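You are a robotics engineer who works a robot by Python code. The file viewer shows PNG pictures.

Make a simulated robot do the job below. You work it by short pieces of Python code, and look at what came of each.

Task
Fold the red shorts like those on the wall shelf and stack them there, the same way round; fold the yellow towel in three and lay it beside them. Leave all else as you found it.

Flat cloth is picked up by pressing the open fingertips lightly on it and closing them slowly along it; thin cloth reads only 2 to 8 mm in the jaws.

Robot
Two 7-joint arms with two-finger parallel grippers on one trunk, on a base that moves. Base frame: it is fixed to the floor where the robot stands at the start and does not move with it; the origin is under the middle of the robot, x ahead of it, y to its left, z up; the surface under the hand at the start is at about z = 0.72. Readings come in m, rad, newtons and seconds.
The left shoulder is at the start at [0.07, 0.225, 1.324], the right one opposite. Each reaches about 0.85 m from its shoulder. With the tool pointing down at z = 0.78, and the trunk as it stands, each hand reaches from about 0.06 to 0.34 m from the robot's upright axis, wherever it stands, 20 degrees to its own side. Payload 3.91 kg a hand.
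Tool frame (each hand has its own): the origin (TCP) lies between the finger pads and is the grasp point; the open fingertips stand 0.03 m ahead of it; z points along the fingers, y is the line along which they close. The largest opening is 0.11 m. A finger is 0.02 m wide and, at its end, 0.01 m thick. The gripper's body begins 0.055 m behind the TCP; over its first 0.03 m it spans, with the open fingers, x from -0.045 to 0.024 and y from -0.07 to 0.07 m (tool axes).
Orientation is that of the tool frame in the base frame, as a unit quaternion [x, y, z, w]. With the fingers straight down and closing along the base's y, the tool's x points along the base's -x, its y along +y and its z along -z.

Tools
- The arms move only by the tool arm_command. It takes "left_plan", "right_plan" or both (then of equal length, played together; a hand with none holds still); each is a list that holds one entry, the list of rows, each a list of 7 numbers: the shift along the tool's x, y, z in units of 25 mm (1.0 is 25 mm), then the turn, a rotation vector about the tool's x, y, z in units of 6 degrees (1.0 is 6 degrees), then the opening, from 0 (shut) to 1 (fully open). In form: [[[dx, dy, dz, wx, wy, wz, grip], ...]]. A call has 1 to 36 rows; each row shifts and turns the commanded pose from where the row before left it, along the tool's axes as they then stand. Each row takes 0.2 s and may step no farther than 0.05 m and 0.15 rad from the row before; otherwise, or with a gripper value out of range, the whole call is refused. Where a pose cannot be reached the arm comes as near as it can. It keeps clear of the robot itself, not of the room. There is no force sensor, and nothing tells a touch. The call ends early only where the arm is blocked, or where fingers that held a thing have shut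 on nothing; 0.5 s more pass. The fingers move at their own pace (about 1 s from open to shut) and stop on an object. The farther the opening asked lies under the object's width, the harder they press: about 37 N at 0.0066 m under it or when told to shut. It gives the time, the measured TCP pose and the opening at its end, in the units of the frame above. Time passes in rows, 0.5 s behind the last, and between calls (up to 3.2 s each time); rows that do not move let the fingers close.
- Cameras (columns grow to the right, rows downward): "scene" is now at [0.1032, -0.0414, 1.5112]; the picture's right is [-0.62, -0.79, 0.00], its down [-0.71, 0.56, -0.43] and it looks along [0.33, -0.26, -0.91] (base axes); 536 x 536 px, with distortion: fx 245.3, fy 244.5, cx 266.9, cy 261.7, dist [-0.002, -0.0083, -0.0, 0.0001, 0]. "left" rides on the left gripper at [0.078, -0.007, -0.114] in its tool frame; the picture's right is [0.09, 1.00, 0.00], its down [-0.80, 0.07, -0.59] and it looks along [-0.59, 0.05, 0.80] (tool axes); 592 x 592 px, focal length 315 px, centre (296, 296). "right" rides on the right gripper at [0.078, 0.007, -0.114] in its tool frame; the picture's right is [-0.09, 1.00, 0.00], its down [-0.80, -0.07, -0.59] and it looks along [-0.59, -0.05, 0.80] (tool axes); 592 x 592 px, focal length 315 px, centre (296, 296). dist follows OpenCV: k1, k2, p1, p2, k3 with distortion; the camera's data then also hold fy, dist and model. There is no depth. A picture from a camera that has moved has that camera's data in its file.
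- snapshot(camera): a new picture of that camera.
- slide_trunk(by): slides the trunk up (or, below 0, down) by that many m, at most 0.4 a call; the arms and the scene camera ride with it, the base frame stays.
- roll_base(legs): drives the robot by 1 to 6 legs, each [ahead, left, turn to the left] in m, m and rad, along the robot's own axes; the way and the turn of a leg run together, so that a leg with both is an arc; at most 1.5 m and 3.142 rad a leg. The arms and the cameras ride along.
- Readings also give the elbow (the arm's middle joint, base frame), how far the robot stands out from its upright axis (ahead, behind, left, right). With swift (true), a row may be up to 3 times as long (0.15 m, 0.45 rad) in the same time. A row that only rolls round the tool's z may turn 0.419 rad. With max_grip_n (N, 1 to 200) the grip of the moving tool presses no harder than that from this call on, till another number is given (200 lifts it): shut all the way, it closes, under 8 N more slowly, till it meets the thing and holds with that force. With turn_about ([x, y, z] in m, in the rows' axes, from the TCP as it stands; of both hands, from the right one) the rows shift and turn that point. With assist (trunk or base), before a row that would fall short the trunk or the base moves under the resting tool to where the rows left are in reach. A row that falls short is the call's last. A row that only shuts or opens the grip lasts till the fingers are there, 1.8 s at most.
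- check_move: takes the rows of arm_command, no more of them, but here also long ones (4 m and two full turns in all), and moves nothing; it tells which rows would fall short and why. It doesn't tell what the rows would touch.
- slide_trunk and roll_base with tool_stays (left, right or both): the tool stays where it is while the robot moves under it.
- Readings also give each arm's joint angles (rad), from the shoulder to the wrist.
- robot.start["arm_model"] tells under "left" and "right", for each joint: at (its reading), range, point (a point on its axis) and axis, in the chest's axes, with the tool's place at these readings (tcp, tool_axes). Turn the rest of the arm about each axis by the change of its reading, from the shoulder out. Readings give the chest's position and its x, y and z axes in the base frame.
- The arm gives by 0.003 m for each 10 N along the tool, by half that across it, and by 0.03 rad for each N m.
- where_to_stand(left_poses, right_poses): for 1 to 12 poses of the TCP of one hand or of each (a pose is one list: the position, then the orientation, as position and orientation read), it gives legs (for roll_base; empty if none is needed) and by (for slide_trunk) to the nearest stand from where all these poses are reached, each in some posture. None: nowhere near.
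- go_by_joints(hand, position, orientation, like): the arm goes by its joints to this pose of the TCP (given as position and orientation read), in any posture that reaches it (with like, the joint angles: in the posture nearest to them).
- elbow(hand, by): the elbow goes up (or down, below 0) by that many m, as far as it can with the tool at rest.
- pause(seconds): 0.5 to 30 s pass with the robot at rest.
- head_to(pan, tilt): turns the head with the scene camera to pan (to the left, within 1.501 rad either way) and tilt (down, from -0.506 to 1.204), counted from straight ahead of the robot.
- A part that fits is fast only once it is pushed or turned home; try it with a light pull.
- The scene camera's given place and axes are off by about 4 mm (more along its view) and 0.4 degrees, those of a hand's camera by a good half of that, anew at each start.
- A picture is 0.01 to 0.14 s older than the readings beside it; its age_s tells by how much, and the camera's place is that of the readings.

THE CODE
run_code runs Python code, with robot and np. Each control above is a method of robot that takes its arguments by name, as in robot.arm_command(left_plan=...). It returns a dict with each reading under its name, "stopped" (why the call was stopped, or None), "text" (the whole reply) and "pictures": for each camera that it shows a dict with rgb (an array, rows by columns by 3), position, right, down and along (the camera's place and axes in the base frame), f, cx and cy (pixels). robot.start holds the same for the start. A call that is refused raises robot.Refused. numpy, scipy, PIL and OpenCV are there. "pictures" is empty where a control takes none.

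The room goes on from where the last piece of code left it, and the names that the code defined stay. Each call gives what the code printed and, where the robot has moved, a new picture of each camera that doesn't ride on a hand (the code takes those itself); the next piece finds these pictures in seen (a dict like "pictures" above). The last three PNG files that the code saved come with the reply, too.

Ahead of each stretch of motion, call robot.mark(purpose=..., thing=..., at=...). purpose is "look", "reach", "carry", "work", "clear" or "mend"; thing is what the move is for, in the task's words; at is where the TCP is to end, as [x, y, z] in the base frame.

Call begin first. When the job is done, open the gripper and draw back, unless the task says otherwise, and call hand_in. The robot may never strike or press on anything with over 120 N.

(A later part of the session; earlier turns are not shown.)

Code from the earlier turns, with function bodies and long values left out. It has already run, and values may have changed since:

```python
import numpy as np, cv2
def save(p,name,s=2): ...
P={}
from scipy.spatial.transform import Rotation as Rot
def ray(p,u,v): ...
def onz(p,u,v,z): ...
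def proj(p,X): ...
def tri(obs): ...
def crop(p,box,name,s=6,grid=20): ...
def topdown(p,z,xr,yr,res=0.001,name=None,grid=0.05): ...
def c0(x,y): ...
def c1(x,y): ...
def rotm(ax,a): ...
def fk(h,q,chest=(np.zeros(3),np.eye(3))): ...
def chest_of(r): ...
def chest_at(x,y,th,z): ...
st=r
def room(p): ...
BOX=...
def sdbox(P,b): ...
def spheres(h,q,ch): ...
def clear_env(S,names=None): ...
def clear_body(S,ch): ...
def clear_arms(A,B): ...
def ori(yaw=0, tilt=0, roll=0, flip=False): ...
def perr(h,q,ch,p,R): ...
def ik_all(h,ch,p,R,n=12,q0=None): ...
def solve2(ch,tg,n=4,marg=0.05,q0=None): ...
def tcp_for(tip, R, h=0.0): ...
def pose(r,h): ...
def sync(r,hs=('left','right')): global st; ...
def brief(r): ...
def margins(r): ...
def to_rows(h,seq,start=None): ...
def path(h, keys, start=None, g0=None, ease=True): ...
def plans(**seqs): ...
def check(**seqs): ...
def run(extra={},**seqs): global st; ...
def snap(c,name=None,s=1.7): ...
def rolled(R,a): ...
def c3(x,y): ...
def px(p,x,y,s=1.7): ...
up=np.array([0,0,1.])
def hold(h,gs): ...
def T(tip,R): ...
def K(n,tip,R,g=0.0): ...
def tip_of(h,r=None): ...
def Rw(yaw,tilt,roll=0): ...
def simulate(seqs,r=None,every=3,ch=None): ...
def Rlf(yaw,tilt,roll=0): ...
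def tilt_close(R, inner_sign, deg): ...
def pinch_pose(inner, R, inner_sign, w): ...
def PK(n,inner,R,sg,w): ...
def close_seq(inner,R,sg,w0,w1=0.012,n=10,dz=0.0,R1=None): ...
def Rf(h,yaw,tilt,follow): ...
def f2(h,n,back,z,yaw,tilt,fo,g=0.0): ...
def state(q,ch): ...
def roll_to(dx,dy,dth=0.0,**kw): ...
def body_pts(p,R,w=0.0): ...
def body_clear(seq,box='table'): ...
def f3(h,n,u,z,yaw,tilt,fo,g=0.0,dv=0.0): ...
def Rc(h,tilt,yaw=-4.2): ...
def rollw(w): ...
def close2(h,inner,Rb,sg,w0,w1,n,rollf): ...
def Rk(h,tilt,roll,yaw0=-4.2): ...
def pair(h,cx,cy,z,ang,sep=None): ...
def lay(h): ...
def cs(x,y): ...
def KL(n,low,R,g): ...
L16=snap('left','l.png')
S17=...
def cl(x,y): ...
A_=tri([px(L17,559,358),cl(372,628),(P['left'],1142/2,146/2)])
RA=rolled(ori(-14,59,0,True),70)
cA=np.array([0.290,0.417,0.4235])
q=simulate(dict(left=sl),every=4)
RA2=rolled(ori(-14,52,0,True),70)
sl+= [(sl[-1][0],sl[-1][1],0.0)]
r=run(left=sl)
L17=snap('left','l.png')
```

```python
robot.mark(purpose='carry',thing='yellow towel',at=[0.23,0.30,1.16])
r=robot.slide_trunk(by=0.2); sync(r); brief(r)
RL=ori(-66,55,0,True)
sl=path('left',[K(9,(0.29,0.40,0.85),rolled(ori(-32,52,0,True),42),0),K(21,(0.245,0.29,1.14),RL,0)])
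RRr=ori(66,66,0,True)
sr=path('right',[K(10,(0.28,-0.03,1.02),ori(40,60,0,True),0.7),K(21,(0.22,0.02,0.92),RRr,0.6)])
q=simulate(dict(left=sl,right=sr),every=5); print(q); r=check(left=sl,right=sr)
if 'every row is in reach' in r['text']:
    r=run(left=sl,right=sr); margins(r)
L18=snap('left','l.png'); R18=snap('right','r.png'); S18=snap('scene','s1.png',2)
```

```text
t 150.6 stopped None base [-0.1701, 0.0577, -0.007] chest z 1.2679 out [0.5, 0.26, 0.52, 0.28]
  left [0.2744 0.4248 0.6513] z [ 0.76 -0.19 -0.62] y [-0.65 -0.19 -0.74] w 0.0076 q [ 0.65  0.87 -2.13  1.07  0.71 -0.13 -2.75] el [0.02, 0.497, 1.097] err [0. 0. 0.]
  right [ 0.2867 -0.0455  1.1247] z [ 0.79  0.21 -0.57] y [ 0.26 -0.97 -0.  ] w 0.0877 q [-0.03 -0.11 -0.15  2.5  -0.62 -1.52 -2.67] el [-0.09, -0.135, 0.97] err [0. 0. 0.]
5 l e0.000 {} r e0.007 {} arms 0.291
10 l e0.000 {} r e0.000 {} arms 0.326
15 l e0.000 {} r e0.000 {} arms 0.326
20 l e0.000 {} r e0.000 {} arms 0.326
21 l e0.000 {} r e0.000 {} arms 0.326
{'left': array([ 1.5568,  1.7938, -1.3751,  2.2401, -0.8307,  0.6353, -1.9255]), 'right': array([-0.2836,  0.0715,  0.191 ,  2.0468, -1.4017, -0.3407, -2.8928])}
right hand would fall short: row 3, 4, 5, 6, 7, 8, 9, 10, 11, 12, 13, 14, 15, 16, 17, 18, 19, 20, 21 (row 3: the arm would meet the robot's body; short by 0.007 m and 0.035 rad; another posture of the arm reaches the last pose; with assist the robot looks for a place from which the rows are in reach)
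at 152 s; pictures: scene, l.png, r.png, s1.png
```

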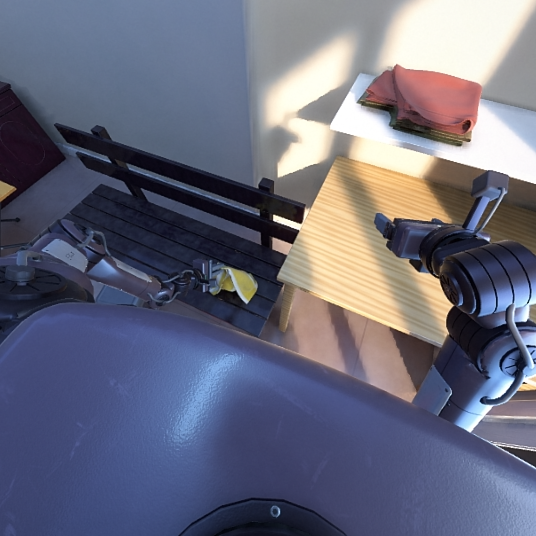

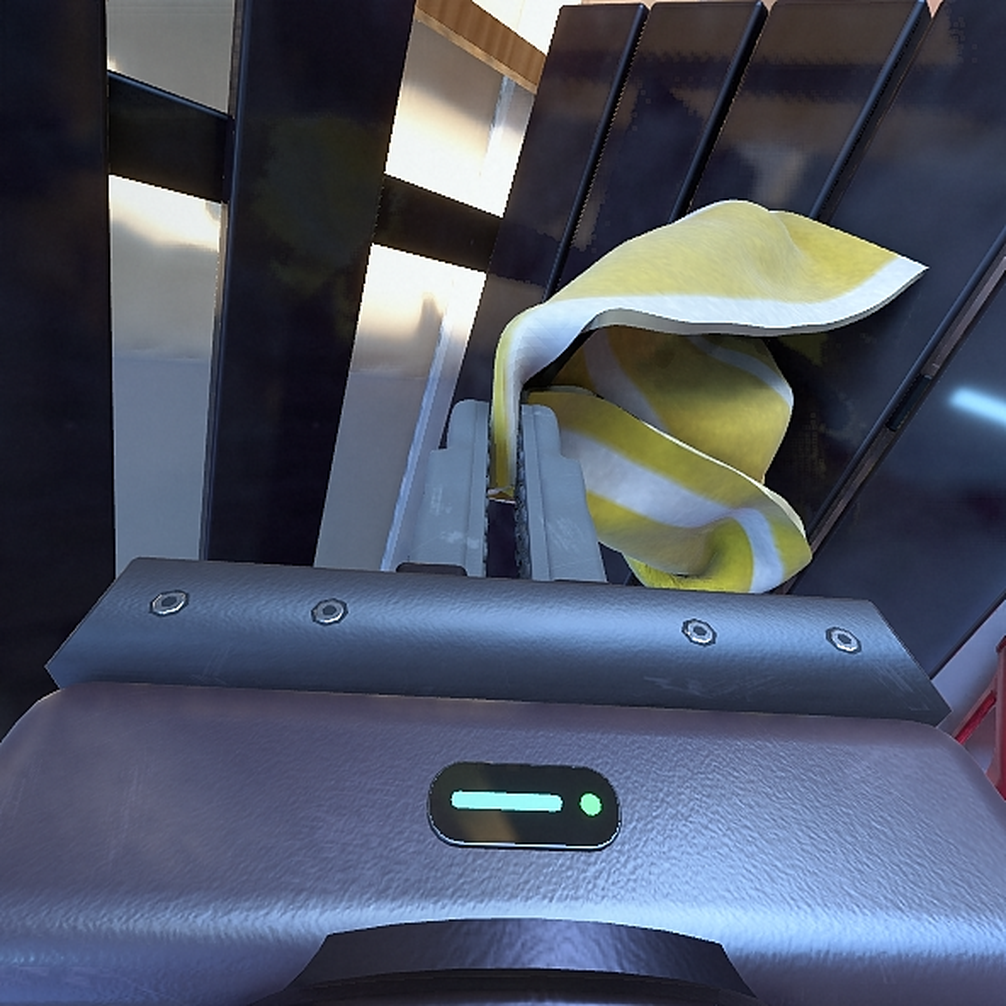

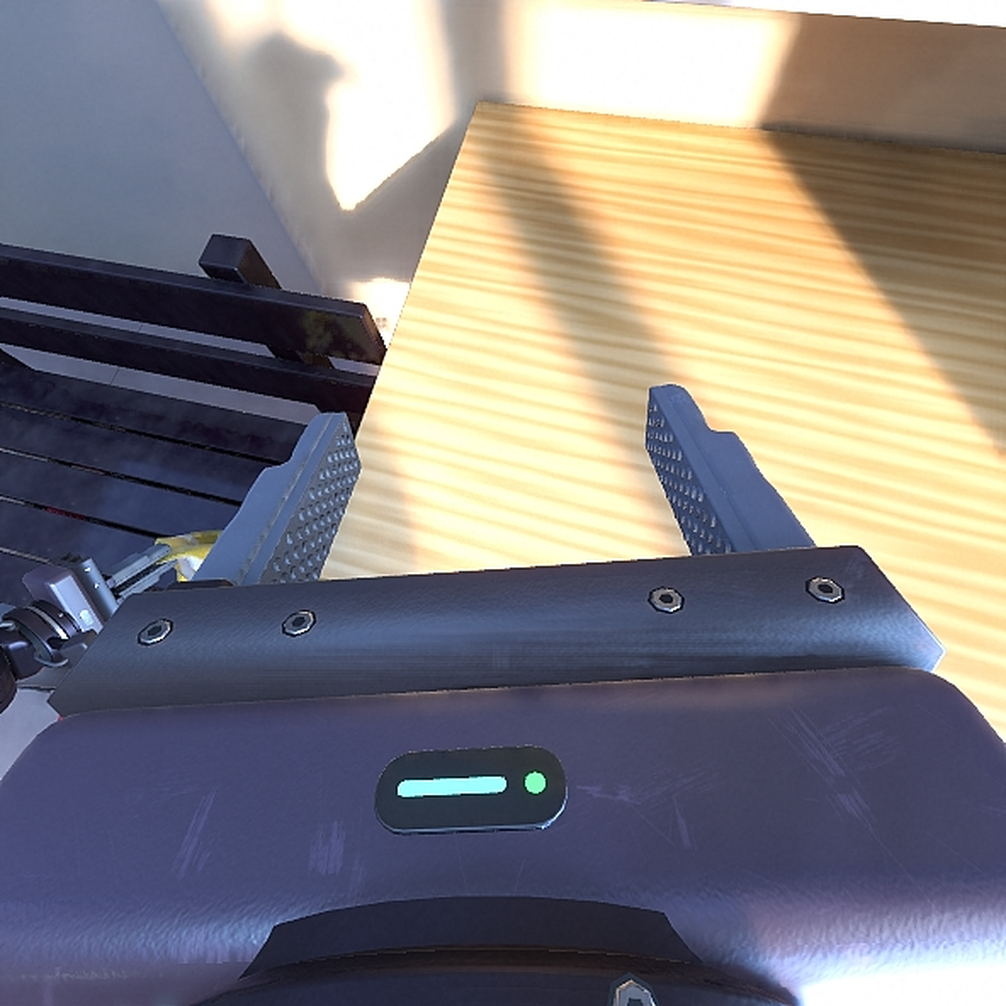

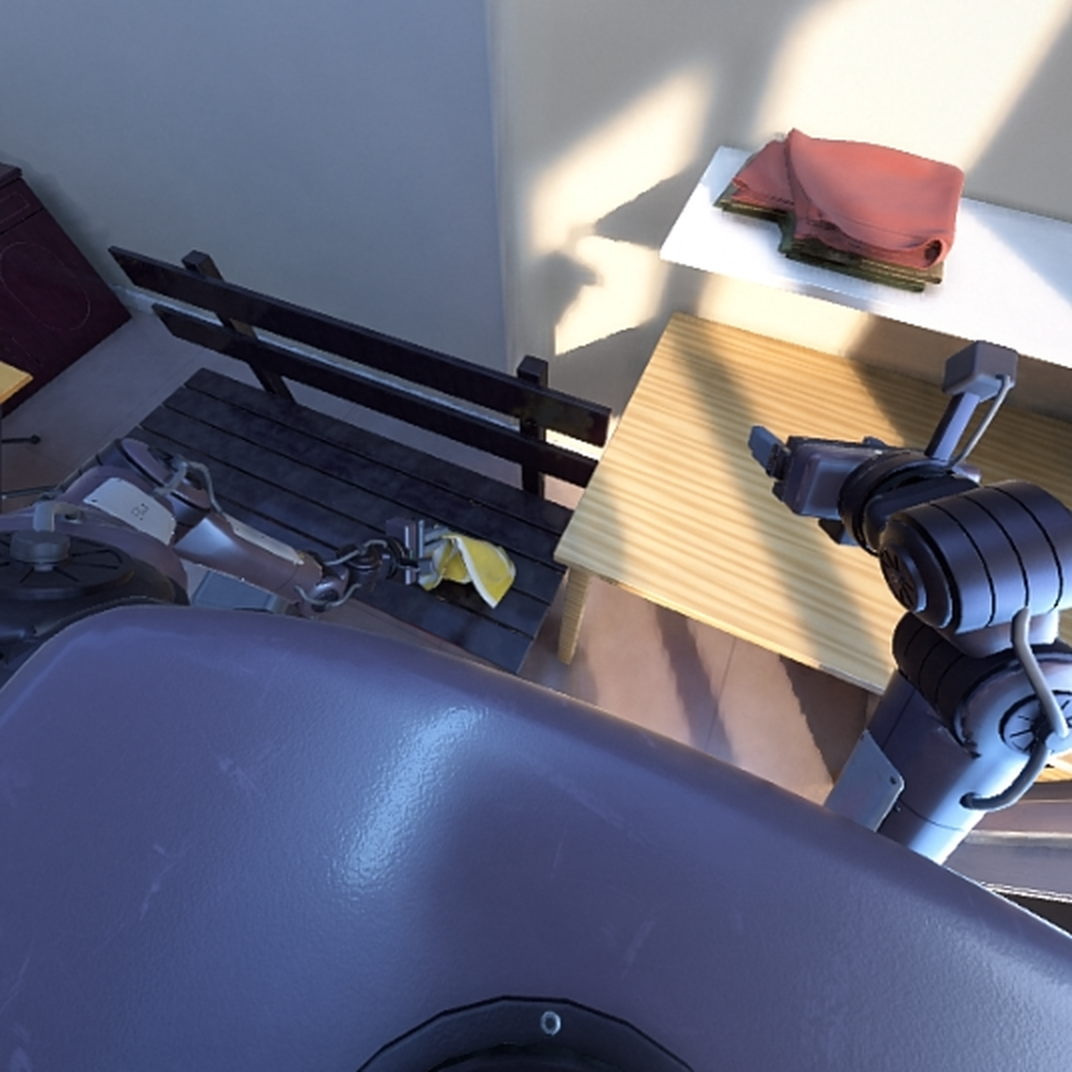

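```python
r=check(left=sl)
if 'every row is in reach' in r['text']:
    robot.mark(purpose='carry',thing='yellow towel',at=list(map(float,sl[-1][0])))
    r=run(left=sl); margins(r)
L18=snap('left','l.png'); R18=snap('right','r.png'); S18=snap('scene','s1.png',2)
```

```text
every row is in reach
t 157.0 stopped None base [-0.1701, 0.0577, -0.007] chest z 1.2661 out [0.5, 0.26, 0.59, 0.28]
  left [0.2312 0.3121 1.1573] z [ 0.34 -0.74 -0.57] y [-0.91 -0.41 -0.01] w 0.0043 q [ 1.54  1.83 -1.35  2.26 -0.82  0.64 -1.93] el [-0.154, 0.575, 1.272] err [-3.8 -0.3  0.1]
  right [ 0.2863 -0.0456  1.1255] z [ 0.79  0.21 -0.57] y [ 0.26 -0.97  0.  ] w 0.0877 q [-0.03 -0.12 -0.15  2.5  -0.62 -1.52 -2.68] el [-0.089, -0.132, 0.968] err [-0.4 -0.1  0.8]
  clear left {}
  clear right {}
  arms 0.315
at 158 s; pictures: scene, l.png, r.png, s1.png
```

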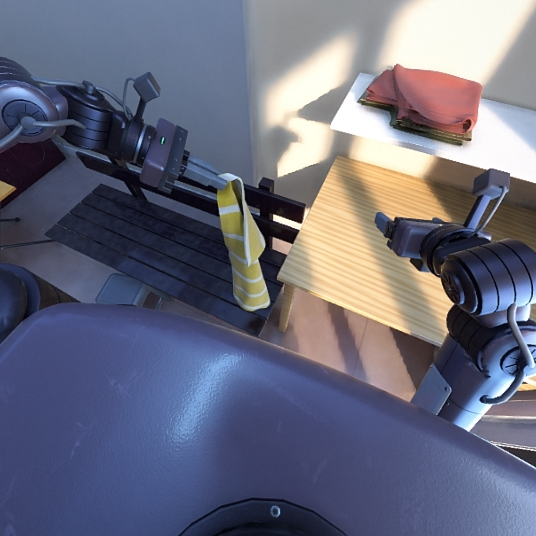

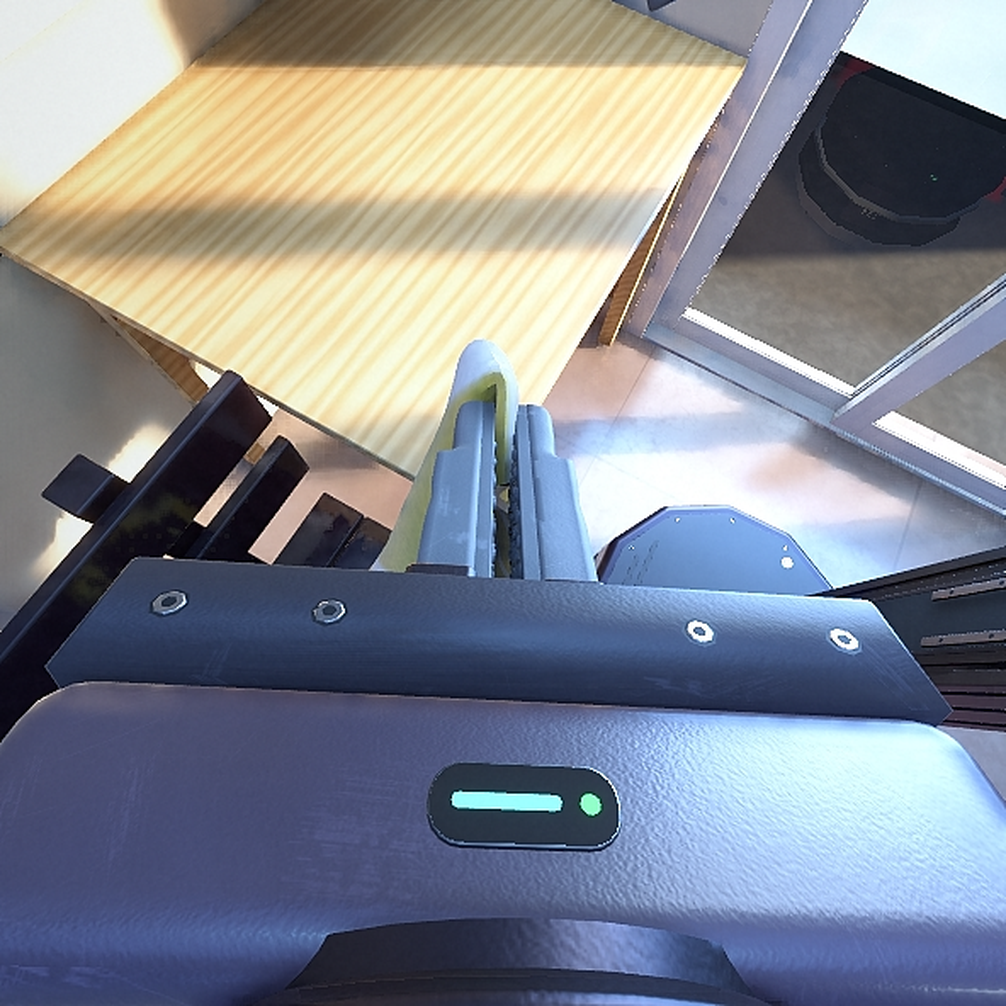

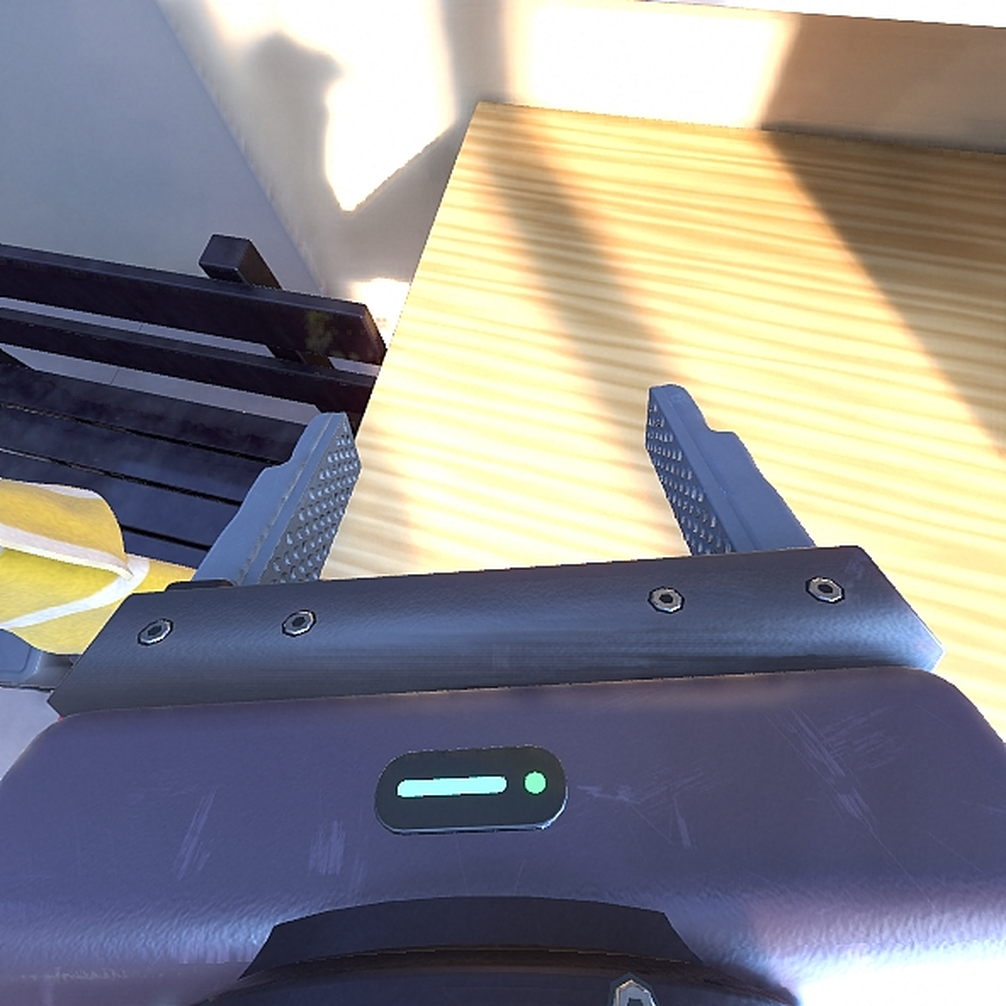

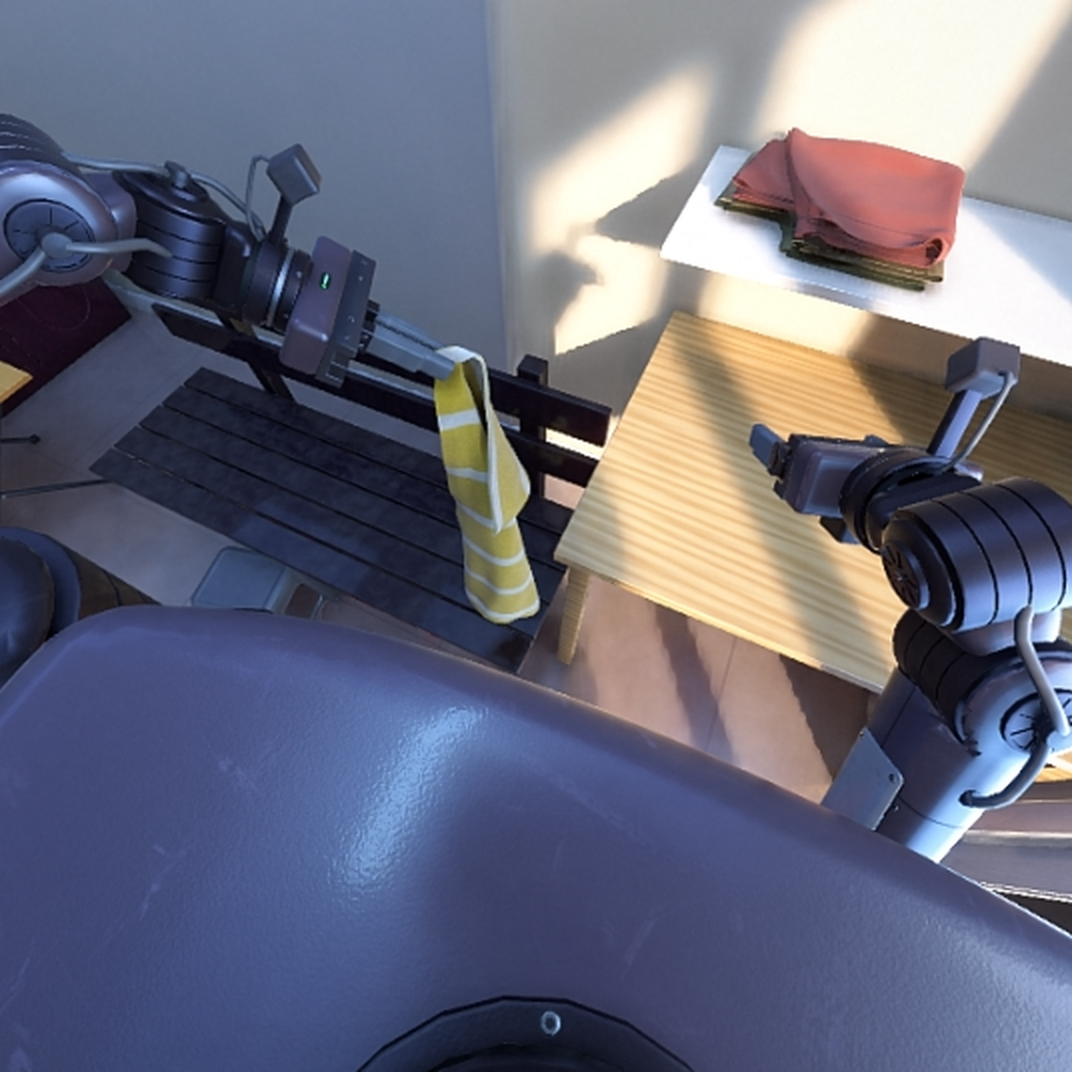

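```python
crop(S18,(205,165,285,320),'c0.png',7); crop(R18,(0,265,130,400),'c1.png',8)
B_=tri([px(R18,136,577),(S18,499/2,532/2)]); print(B_)
print('bottom',[onz(S18,u/2,v/2,z) for u,v in[(500,622)] for z in(0.55,0.6,0.65)])
```

```text
(array([0.2469, 0.2653, 0.843 ]), [0.009813784362890963, 0.009813784362891069])
bottom [array([0.1986, 0.258 , 0.55  ]), array([0.1847, 0.2484, 0.6   ]), array([0.1708, 0.2388, 0.65  ])]
at 158 s; pictures: c0.png, c1.png
```

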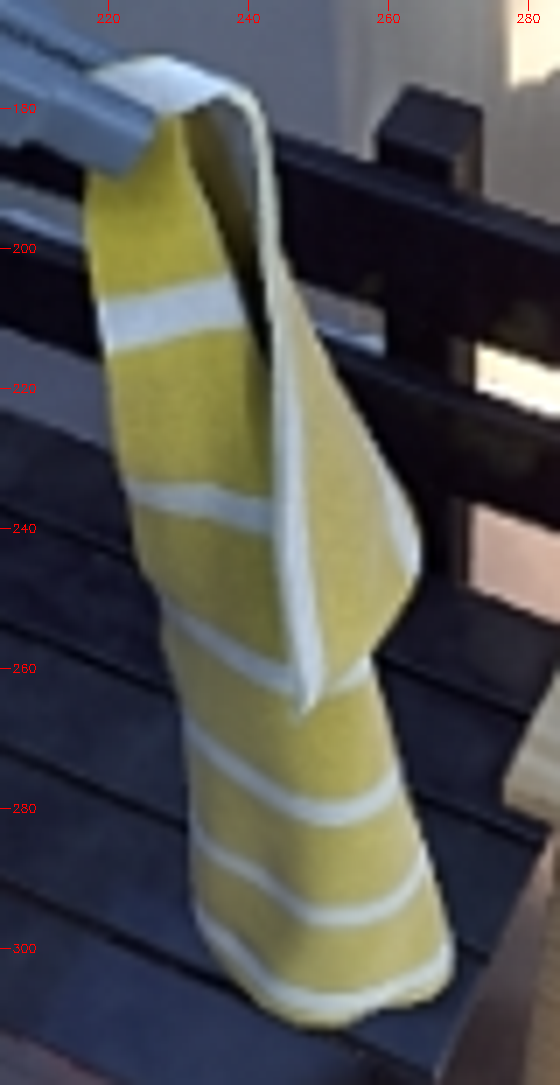

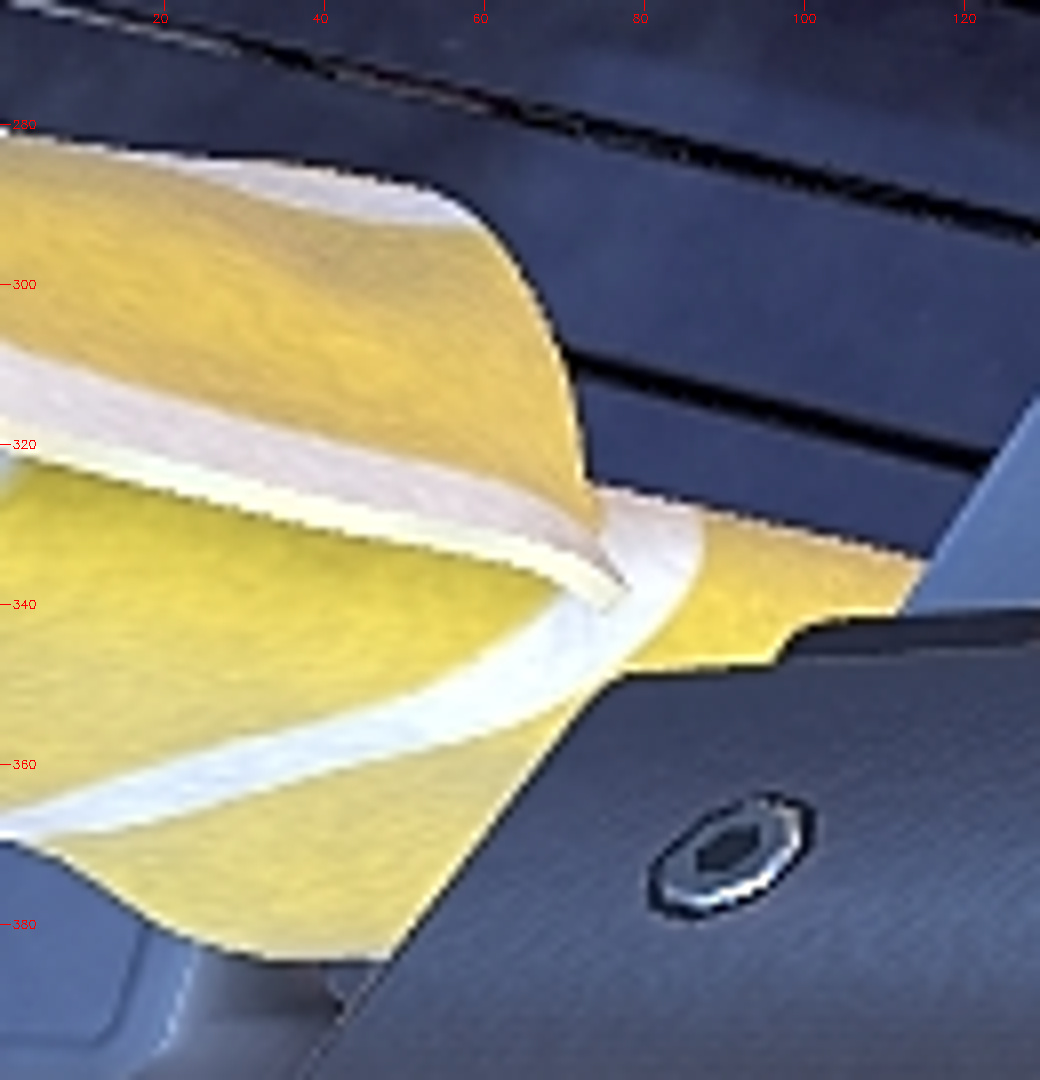

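```python
r0=robot.snapshot(camera='right'); R18=r0['pictures']['right']; r1=robot.snapshot(camera='scene'); S18=r1['pictures']['scene']; r2=robot.snapshot(camera='right'); print(r0.get('time'),r1.get('time'),r2.get('time'))
print(np.abs(r2['pictures']['right']['rgb'].astype(int)-R18['rgb'])[265:400,:130].mean())
crop(S18,(205,165,285,320),'c0.png',7); crop(R18,(0,265,130,400),'c1.png',8)
```

```text
None None None
5.622962962962963
at 162 s; pictures: c0.png, c1.png
```

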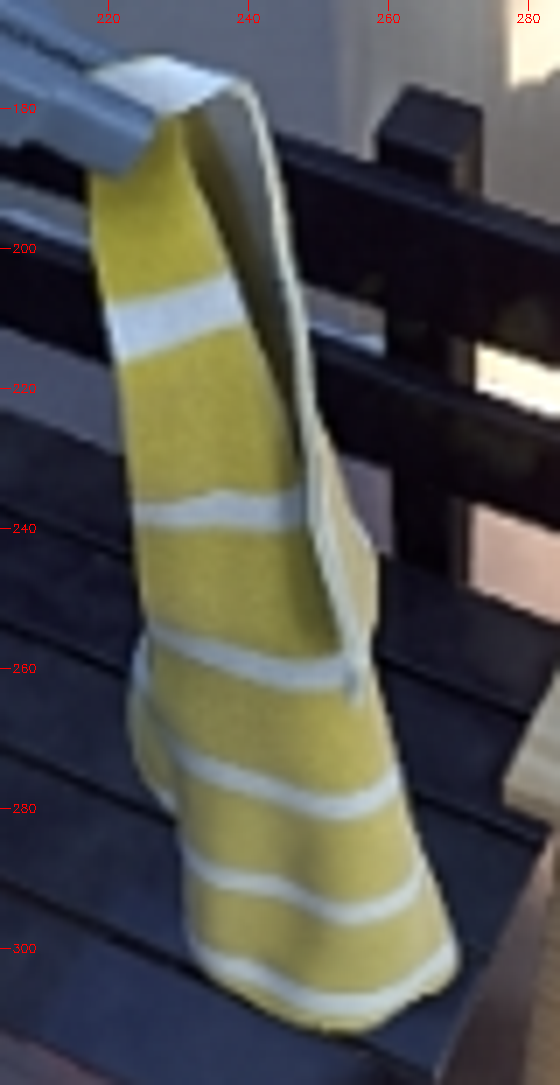

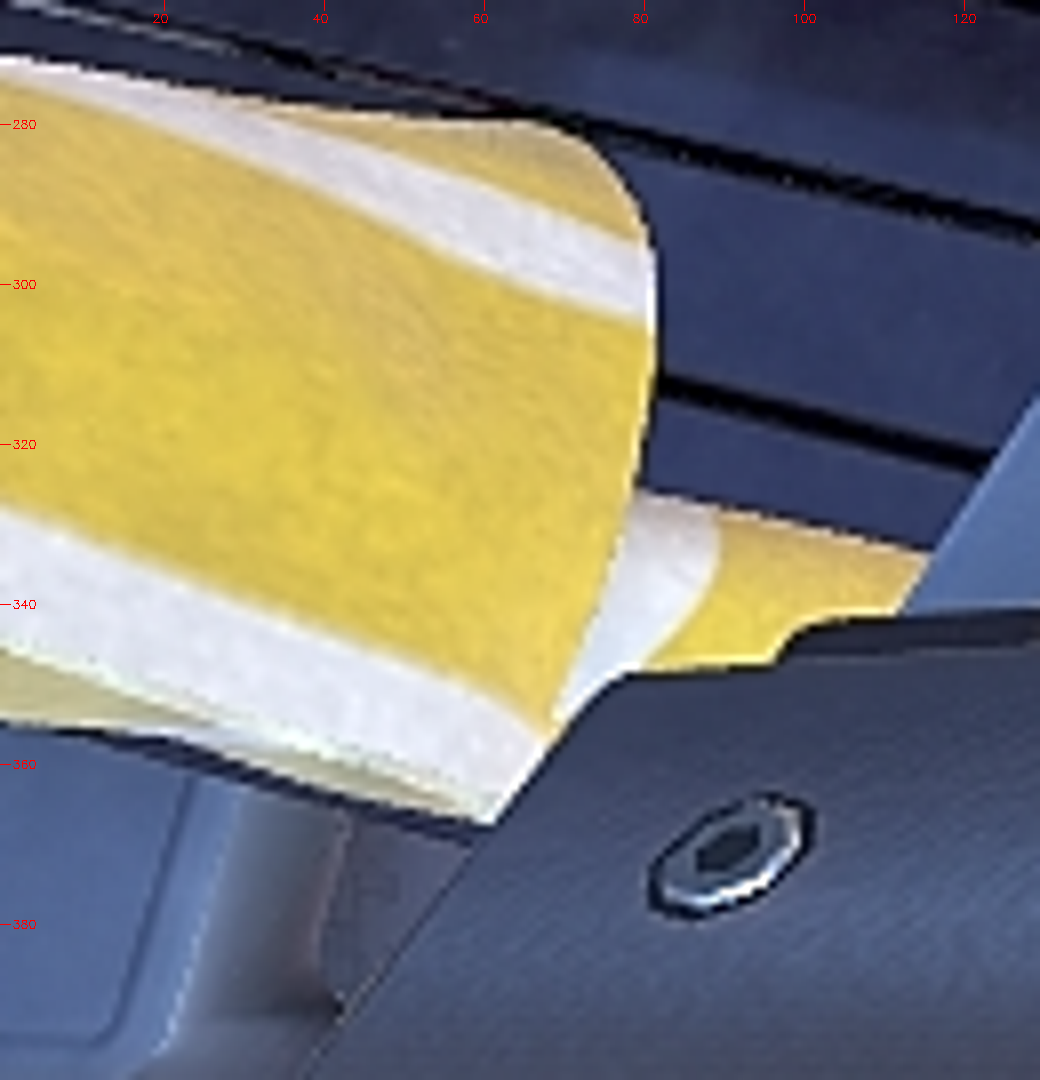

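```python
Bp=tri([(R18,61,367.5),(S18,254.5,264.5)]); print(Bp)
Bp=Bp[0]; ch=chest_of(st)
for yaw,tl in[(35,90),(45,90),(45,100),(35,80)]:
    R_=ori(yaw,tl,0,True); out=[]
    for d in(-0.10,0.03):
        p=T(Bp+R_[:,2]*d+up*0.015,R_)
        x,info=solve2(ch,{'right':(p,R_)},n=2,marg=0.04,q0=np.array([0.4,0.5,-1.3,1.7,-0.3,0.2,-1.6])); out.append((x.round(2),info['right']))
    print(yaw,tl,*out,sep='\n   ')
    w=robot.where_to_stand(right_poses=[[*map(float,T(Bp+R_[:,2]*d,R_)),*map(float,Rot.from_matrix(R_).as_quat())] for d in(-0.1,0.03)]); print(w['text'][:200])
```

```text
(array([0.2169, 0.2305, 0.9062]), [2.7801648096859772e-05, 2.7801648096820548e-05])
35
   90
   (array([ 0.46,  0.32, -2.12,  1.8 ,  1.42, -0.2 , -2.84]), {'err': 0.003, 'body': -0.082, 'elbow': array([ 0.02, -0.24,  1.  ])})
   (array([ 0.61,  0.12, -1.97,  1.51,  1.19, -0.38, -2.6 ]), {'err': 0.0, 'body': 0.03, 'elbow': array([ 0.06, -0.18,  1.02])})
legs: []
by: 0.0
45
   90
   (array([ 0.77,  0.35, -2.38,  1.86,  1.42, -0.26, -2.62]), {'err': 0.001, 'body': -0.03, 'elbow': array([ 0.09, -0.26,  1.05])})
   (array([ 0.43,  0.28, -1.65,  1.63,  0.78, -0.12, -2.68]), {'err': 0.0, 'body': 0.03, 'elbow': array([ 0.02, -0.23,  1.  ])})
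legs: []
by: 0.0
45
   100
   (array([ 0.59,  0.34, -2.25,  1.61,  1.42,  0.  , -2.53]), {'err': 0.002, 'body': -0.038, 'elbow': array([ 0.05, -0.25,  1.02])})
   (array([ 0.39,  0.23, -1.66,  1.48,  0.88,  0.12, -2.63]), {'err': 0.0, 'body': 0.036, 'elbow': array([ 0.01, -0.21,  0.99])})
legs: []
by: 0.0
35
   80
   (array([ 0.54,  0.33, -2.13,  1.99,  1.42, -0.45, -2.95]), {'err': 0.004, 'body': -0.075, 'elbow': array([ 0.04, -0.25,  1.01])})
   (array([ 0.61,  0.17, -1.89,  1.65,  1.06, -0.56, -2.65]), {'err': 0.0, 'body': 0.03, 'elbow': array([ 0.06, -0.2 ,  1.02])})
legs: []
by: 0.0
at 166 s; pictures: scene
```

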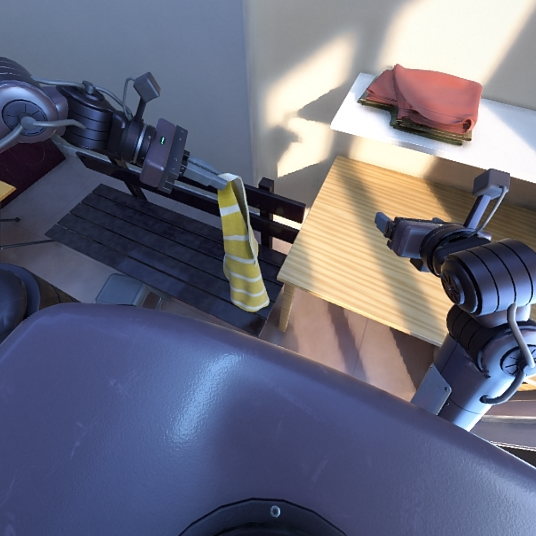

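```python
robot.mark(purpose='carry',thing='yellow towel',at=[0.14,0.17,1.157])
r=roll_to(-0.09,-0.138)
RB=ori(40,90,0,True); pB=T((0.10,-0.095,0.935),RB)
x,info=solve2(chest_of(st),{'right':(pB,RB)},n=2,marg=0.05,q0=np.array([0.1,0.8,-1.2,2.0,0.5,-0.1,-2.3])); print(x,info)
robot.mark(purpose='reach',thing='yellow towel',at=list(map(float,pB)))
try:
    r=robot.go_by_joints(hand='right',position=list(map(float,pB)),orientation=list(map(float,Rot.from_matrix(RB).as_quat())),like=list(map(float,x))); sync(r,['right']); brief(r); margins(r)
    sl=path('left',[K(14,(0.21,0.04,1.16),RL,0)]); r=check(left=sl)
    if 'every row is in reach' in r['text']:
        robot.mark(purpose='carry',thing='yellow towel',at=list(map(float,sl[-1][0])))
        r=run(left=sl); r=robot.head_to(pan=0.0,tilt=1.0); r=robot.pause(seconds=3); st=r
except robot.Refused as e: print(e)
R18=snap('right','r.png'); S18=snap('scene','s1.png',2)
```

```text
t 167.8 stopped None base [-0.2565, -0.0829, -0.006] chest z 1.2661 out [0.5, 0.26, 0.59, 0.28]
  left [0.1422 0.1754 1.1574] z [ 0.34 -0.75 -0.57] y [-0.91 -0.41 -0.01] w 0.0043 q [ 1.54  1.83 -1.36  2.26 -0.82  0.65 -1.92] el [-0.243, 0.439, 1.272] err [0. 0. 0.]
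  right [ 0.1976 -0.1826  1.1256] z [ 0.79  0.21 -0.57] y [ 0.26 -0.97  0.  ] w 0.0877 q [-0.03 -0.12 -0.15  2.5  -0.62 -1.52 -2.68] el [-0.177, -0.268, 0.968] err [0. 0. 0.]
[ 0.2763  0.9295 -1.6728  2.0784  0.9133  0.1142 -2.6756] {'right': {'err': 0.0, 'body': 0.039, 'elbow': array([-0.14, -0.53,  1.08])}}
t 170.8 stopped None base [-0.2565, -0.0829, -0.006] chest z 1.2659 out [0.44, 0.26, 0.59, 0.52]
  left [0.1425 0.1755 1.1571] z [ 0.34 -0.75 -0.57] y [-0.91 -0.41 -0.01] w 0.0043 q [ 1.54  1.83 -1.36  2.26 -0.82  0.65 -1.93] el [-0.243, 0.439, 1.272] err [ 0.3  0.1 -0.3]
  right [ 0.0767 -0.1148  0.9352] z [ 0.77  0.64 -0.  ] y [ 0.64 -0.77  0.  ] w 0.0877 q [ 0.24  0.93 -1.64  2.09  0.9   0.12 -2.7 ] el [-0.145, -0.535, 1.076] err [0. 0. 0.]
  clear left {}
  clear right {'rwall': 0.076}
  arms 0.326
every row is in reach
t 174.2 stopped None base [-0.2565, -0.0828, -0.006] chest z 1.2659 out [0.5, 0.26, 0.59, 0.52]
  left [0.2005 0.0622 1.1779] z [ 0.33 -0.75 -0.57] y [-0.91 -0.41  0.  ] w 0.0043 q [ 1.54  1.4  -1.29  2.22 -0.8   0.37 -1.65] el [-0.117, 0.436, 1.27] err [ 0.5 -0.2  0.7]
  right [ 0.0765 -0.1148  0.9352] z [ 0.77  0.64 -0.  ] y [ 0.64 -0.77  0.  ] w 0.0877 q [ 0.24  0.93 -1.64  2.09  0.9   0.12 -2.7 ] el [-0.145, -0.535, 1.076] err [-0.2  0.   0. ]
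at 179 s; pictures: scene, r.png, s1.png
```

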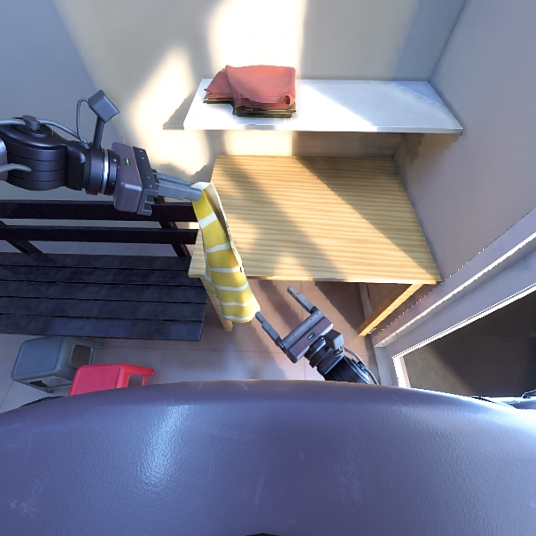

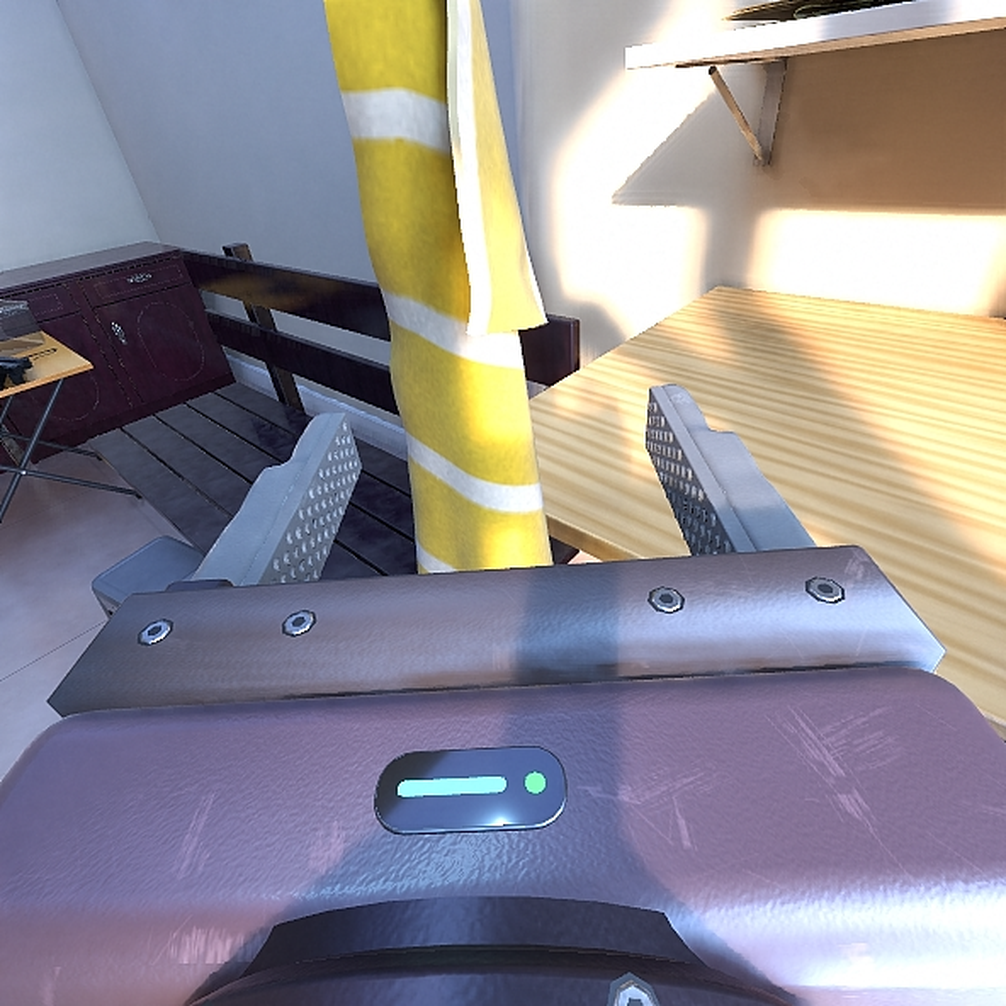

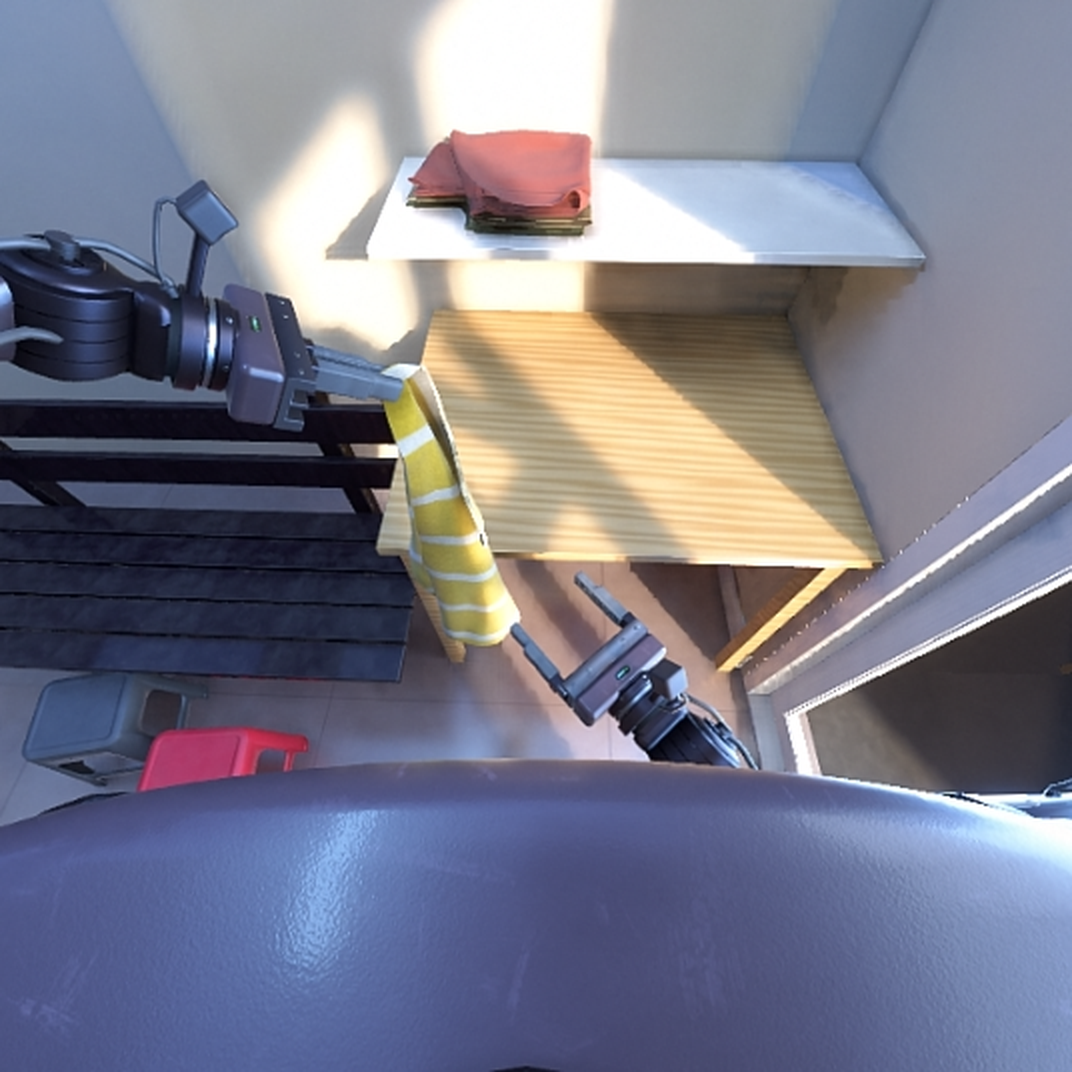

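```python
Rprev=R18
R18=snap('right'); S18=snap('scene'); R18b=snap('right')
crop(R18,(230,110,350,230),'c1.png',8); crop(S18,(210,225,270,305),'c0.png',12); crop(R18b,(230,110,350,230),'c2.png',4)
print('bracket',tri([px(Rprev,763,163),(S17,378,56)]),[onz(*px(Rprev,712,72),1.01)])
```

```text
bracket (array([0.983 , 0.1244, 0.906 ]), [0.0007543878868072618, 0.0007543878868073429]) [array([-0.2506, -0.2958,  1.01  ])]
at 179 s; pictures: c1.png, c0.png, c2.png
```

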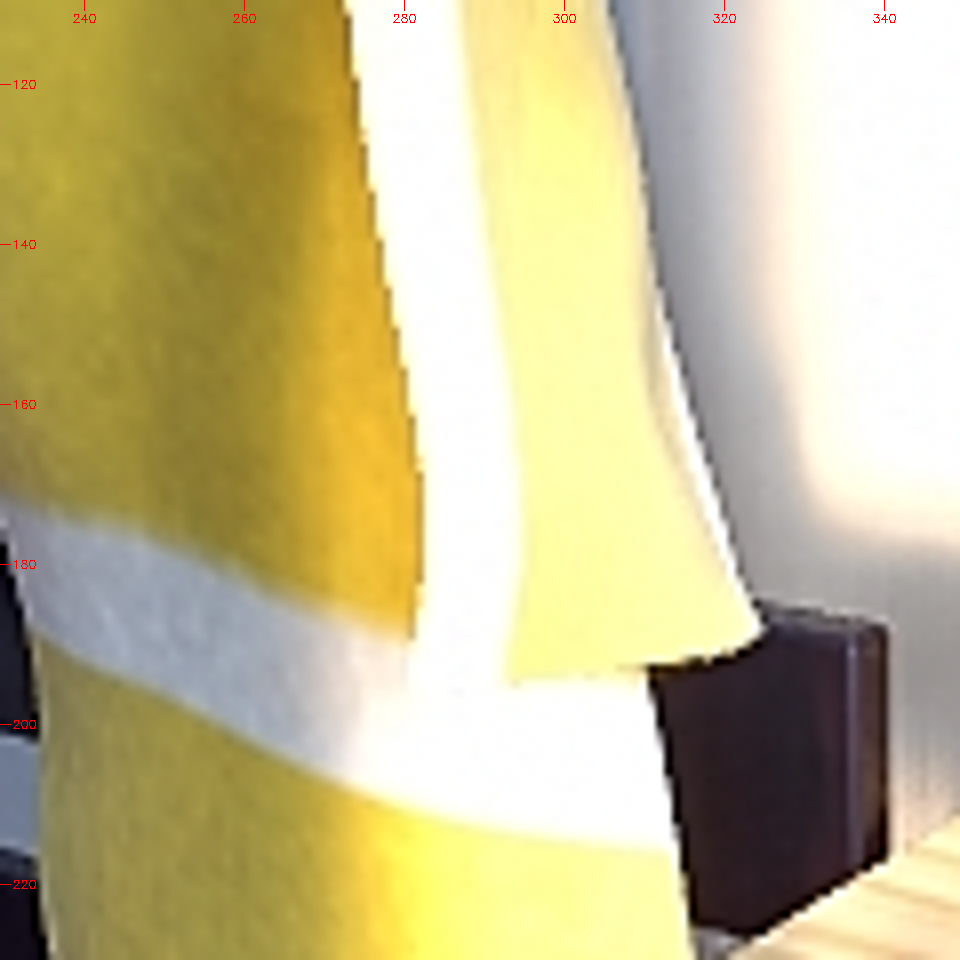

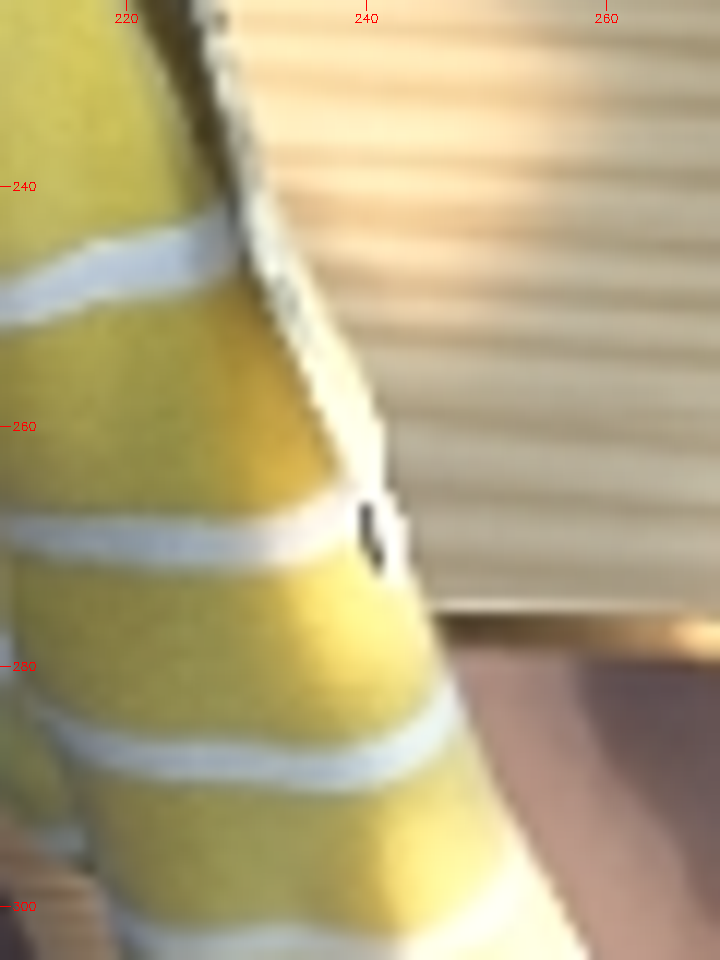

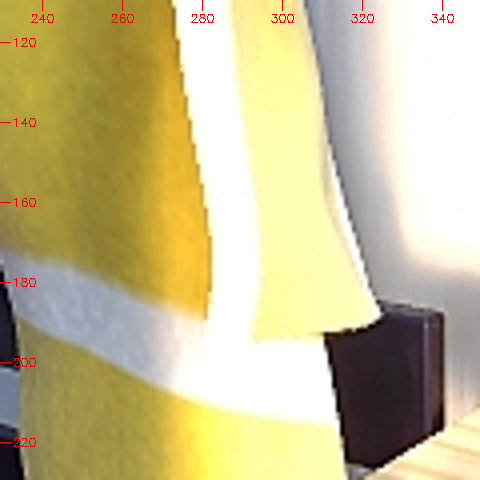

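```python
Bp=tri([(R18,281.5,195),(S18,241.5,272)]); print(Bp); Bp=Bp[0]
def curve_match(pa,pts,pb,poly,zr=(0.6,1.2)):
    poly=np.array(poly,float); dense=np.concatenate([np.linspace(poly[i],poly[i+1],30) for i in range(len(poly)-1)]); out=[]
    for u,v in pts:
        o,d=ray(pa,u,v); ts=np.linspace(0.08,0.9,1500); X=o+ts[:,None]*d; uv=proj(pb,X)
        D=np.linalg.norm(uv[:,None]-dense[None],axis=2).min(1); i=D.argmin(); out.append((X[i].round(3),round(float(D[i]),1)))
    return out
print('stripe3',*curve_match(S18,[(210,269),(216,269.3),(222,269.7),(228,269.7),(233,269),(237,267)],R18,[(230,180),(245,185),(260,192),(275,199),(290,203),(311,205)]),sep='\n')
print('flap edge',*curve_match(R18,[(293,194.5),(310,193),(324,188)],S18,[(241.5,272),(241.5,262),(240,256),(237,250)]),sep='\n')
print('hem',*curve_match(R18,[(282,170),(278,140),(273,110)],S18,[(240,268),(236,260),(231,248),(228,236),(226,225)]),sep='\n')
```

```text
(array([ 0.1767, -0.0185,  0.9277]), [0.0015343950426076293, 0.001534395042607597])
stripe3
(array([0.189, 0.062, 0.926]), 0.1)
(array([0.189, 0.047, 0.924]), 0.1)
(array([0.189, 0.032, 0.921]), 0.2)
(array([0.192, 0.017, 0.917]), 0.0)
(array([0.197, 0.005, 0.912]), 0.0)
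(array([ 0.205, -0.004,  0.908]), 0.2)
flap edge
(array([ 0.189, -0.018,  0.924]), 0.1)
(array([ 0.213, -0.017,  0.917]), 0.1)
(array([ 0.248, -0.006,  0.909]), 0.0)
hem
(array([ 0.18 , -0.017,  0.945]), 0.1)
(array([ 0.186, -0.011,  0.965]), 0.0)
(array([ 0.188, -0.007,  0.985]), 0.0)
at 179 s; pictures: none, as the robot has not moved
```

```python
for yaw,tl in[(18,98),(24,95),(30,92)]:
    RB=ori(yaw,tl,0,True); a=np.radians(yaw)
    cB=np.array([0.180,-0.0105,0.94])+RB[:,2]*0.029+RB[:,1]*0.021; cB[2]=0.946
    sr=path('right',[K(8,cB-RB[:,2]*0.065,RB,0.38),K(15,cB,RB,0.38)])
    print(yaw,cB); r=check(right=sr)
    if 'every row is in reach' in r['text']: break
q=simulate(dict(right=sr),every=5); print(q['right'])
if 'every row is in reach' in r['text']:
    robot.mark(purpose='reach',thing='yellow towel',at=list(map(float,sr[-1][0])))
    r=run(right=sr); margins(r)
    R19=snap('right','r.png'); S19=snap('scene'); crop(S19,(200,225,300,325),'c0.png',9)
```

```text
18 [ 0.2138 -0.0216  0.946 ]
every row is in reach
5 r e0.000 {} arms 0.294
10 r e0.000 {} arms 0.253
15 r e0.000 {} arms 0.232
[ 0.2257  0.3208 -1.4363  1.6401  1.1113 -0.0035 -2.826 ]
t 182.5 stopped None base [-0.2565, -0.0828, -0.006] chest z 1.2659 out [0.5, 0.26, 0.59, 0.36]
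  left [0.2005 0.0628 1.1776] z [ 0.34 -0.75 -0.57] y [-0.91 -0.41  0.  ] w 0.0043 q [ 1.54  1.4  -1.29  2.22 -0.8   0.37 -1.65] el [-0.117, 0.436, 1.27] err [0.5 0.4 0.4]
  right [ 0.1848 -0.0298  0.9416] z [0.94 0.31 0.14] y [ 0.31 -0.95 -0.01] w 0.0418 q [ 0.21  0.32 -1.43  1.65  1.1   0.01 -2.84] el [-0.126, -0.383, 0.982] err [-0.7  1.  -0.2]
  clear left {}
  clear right {}
  arms 0.23
at 183 s; pictures: scene, r.png, c0.png
```

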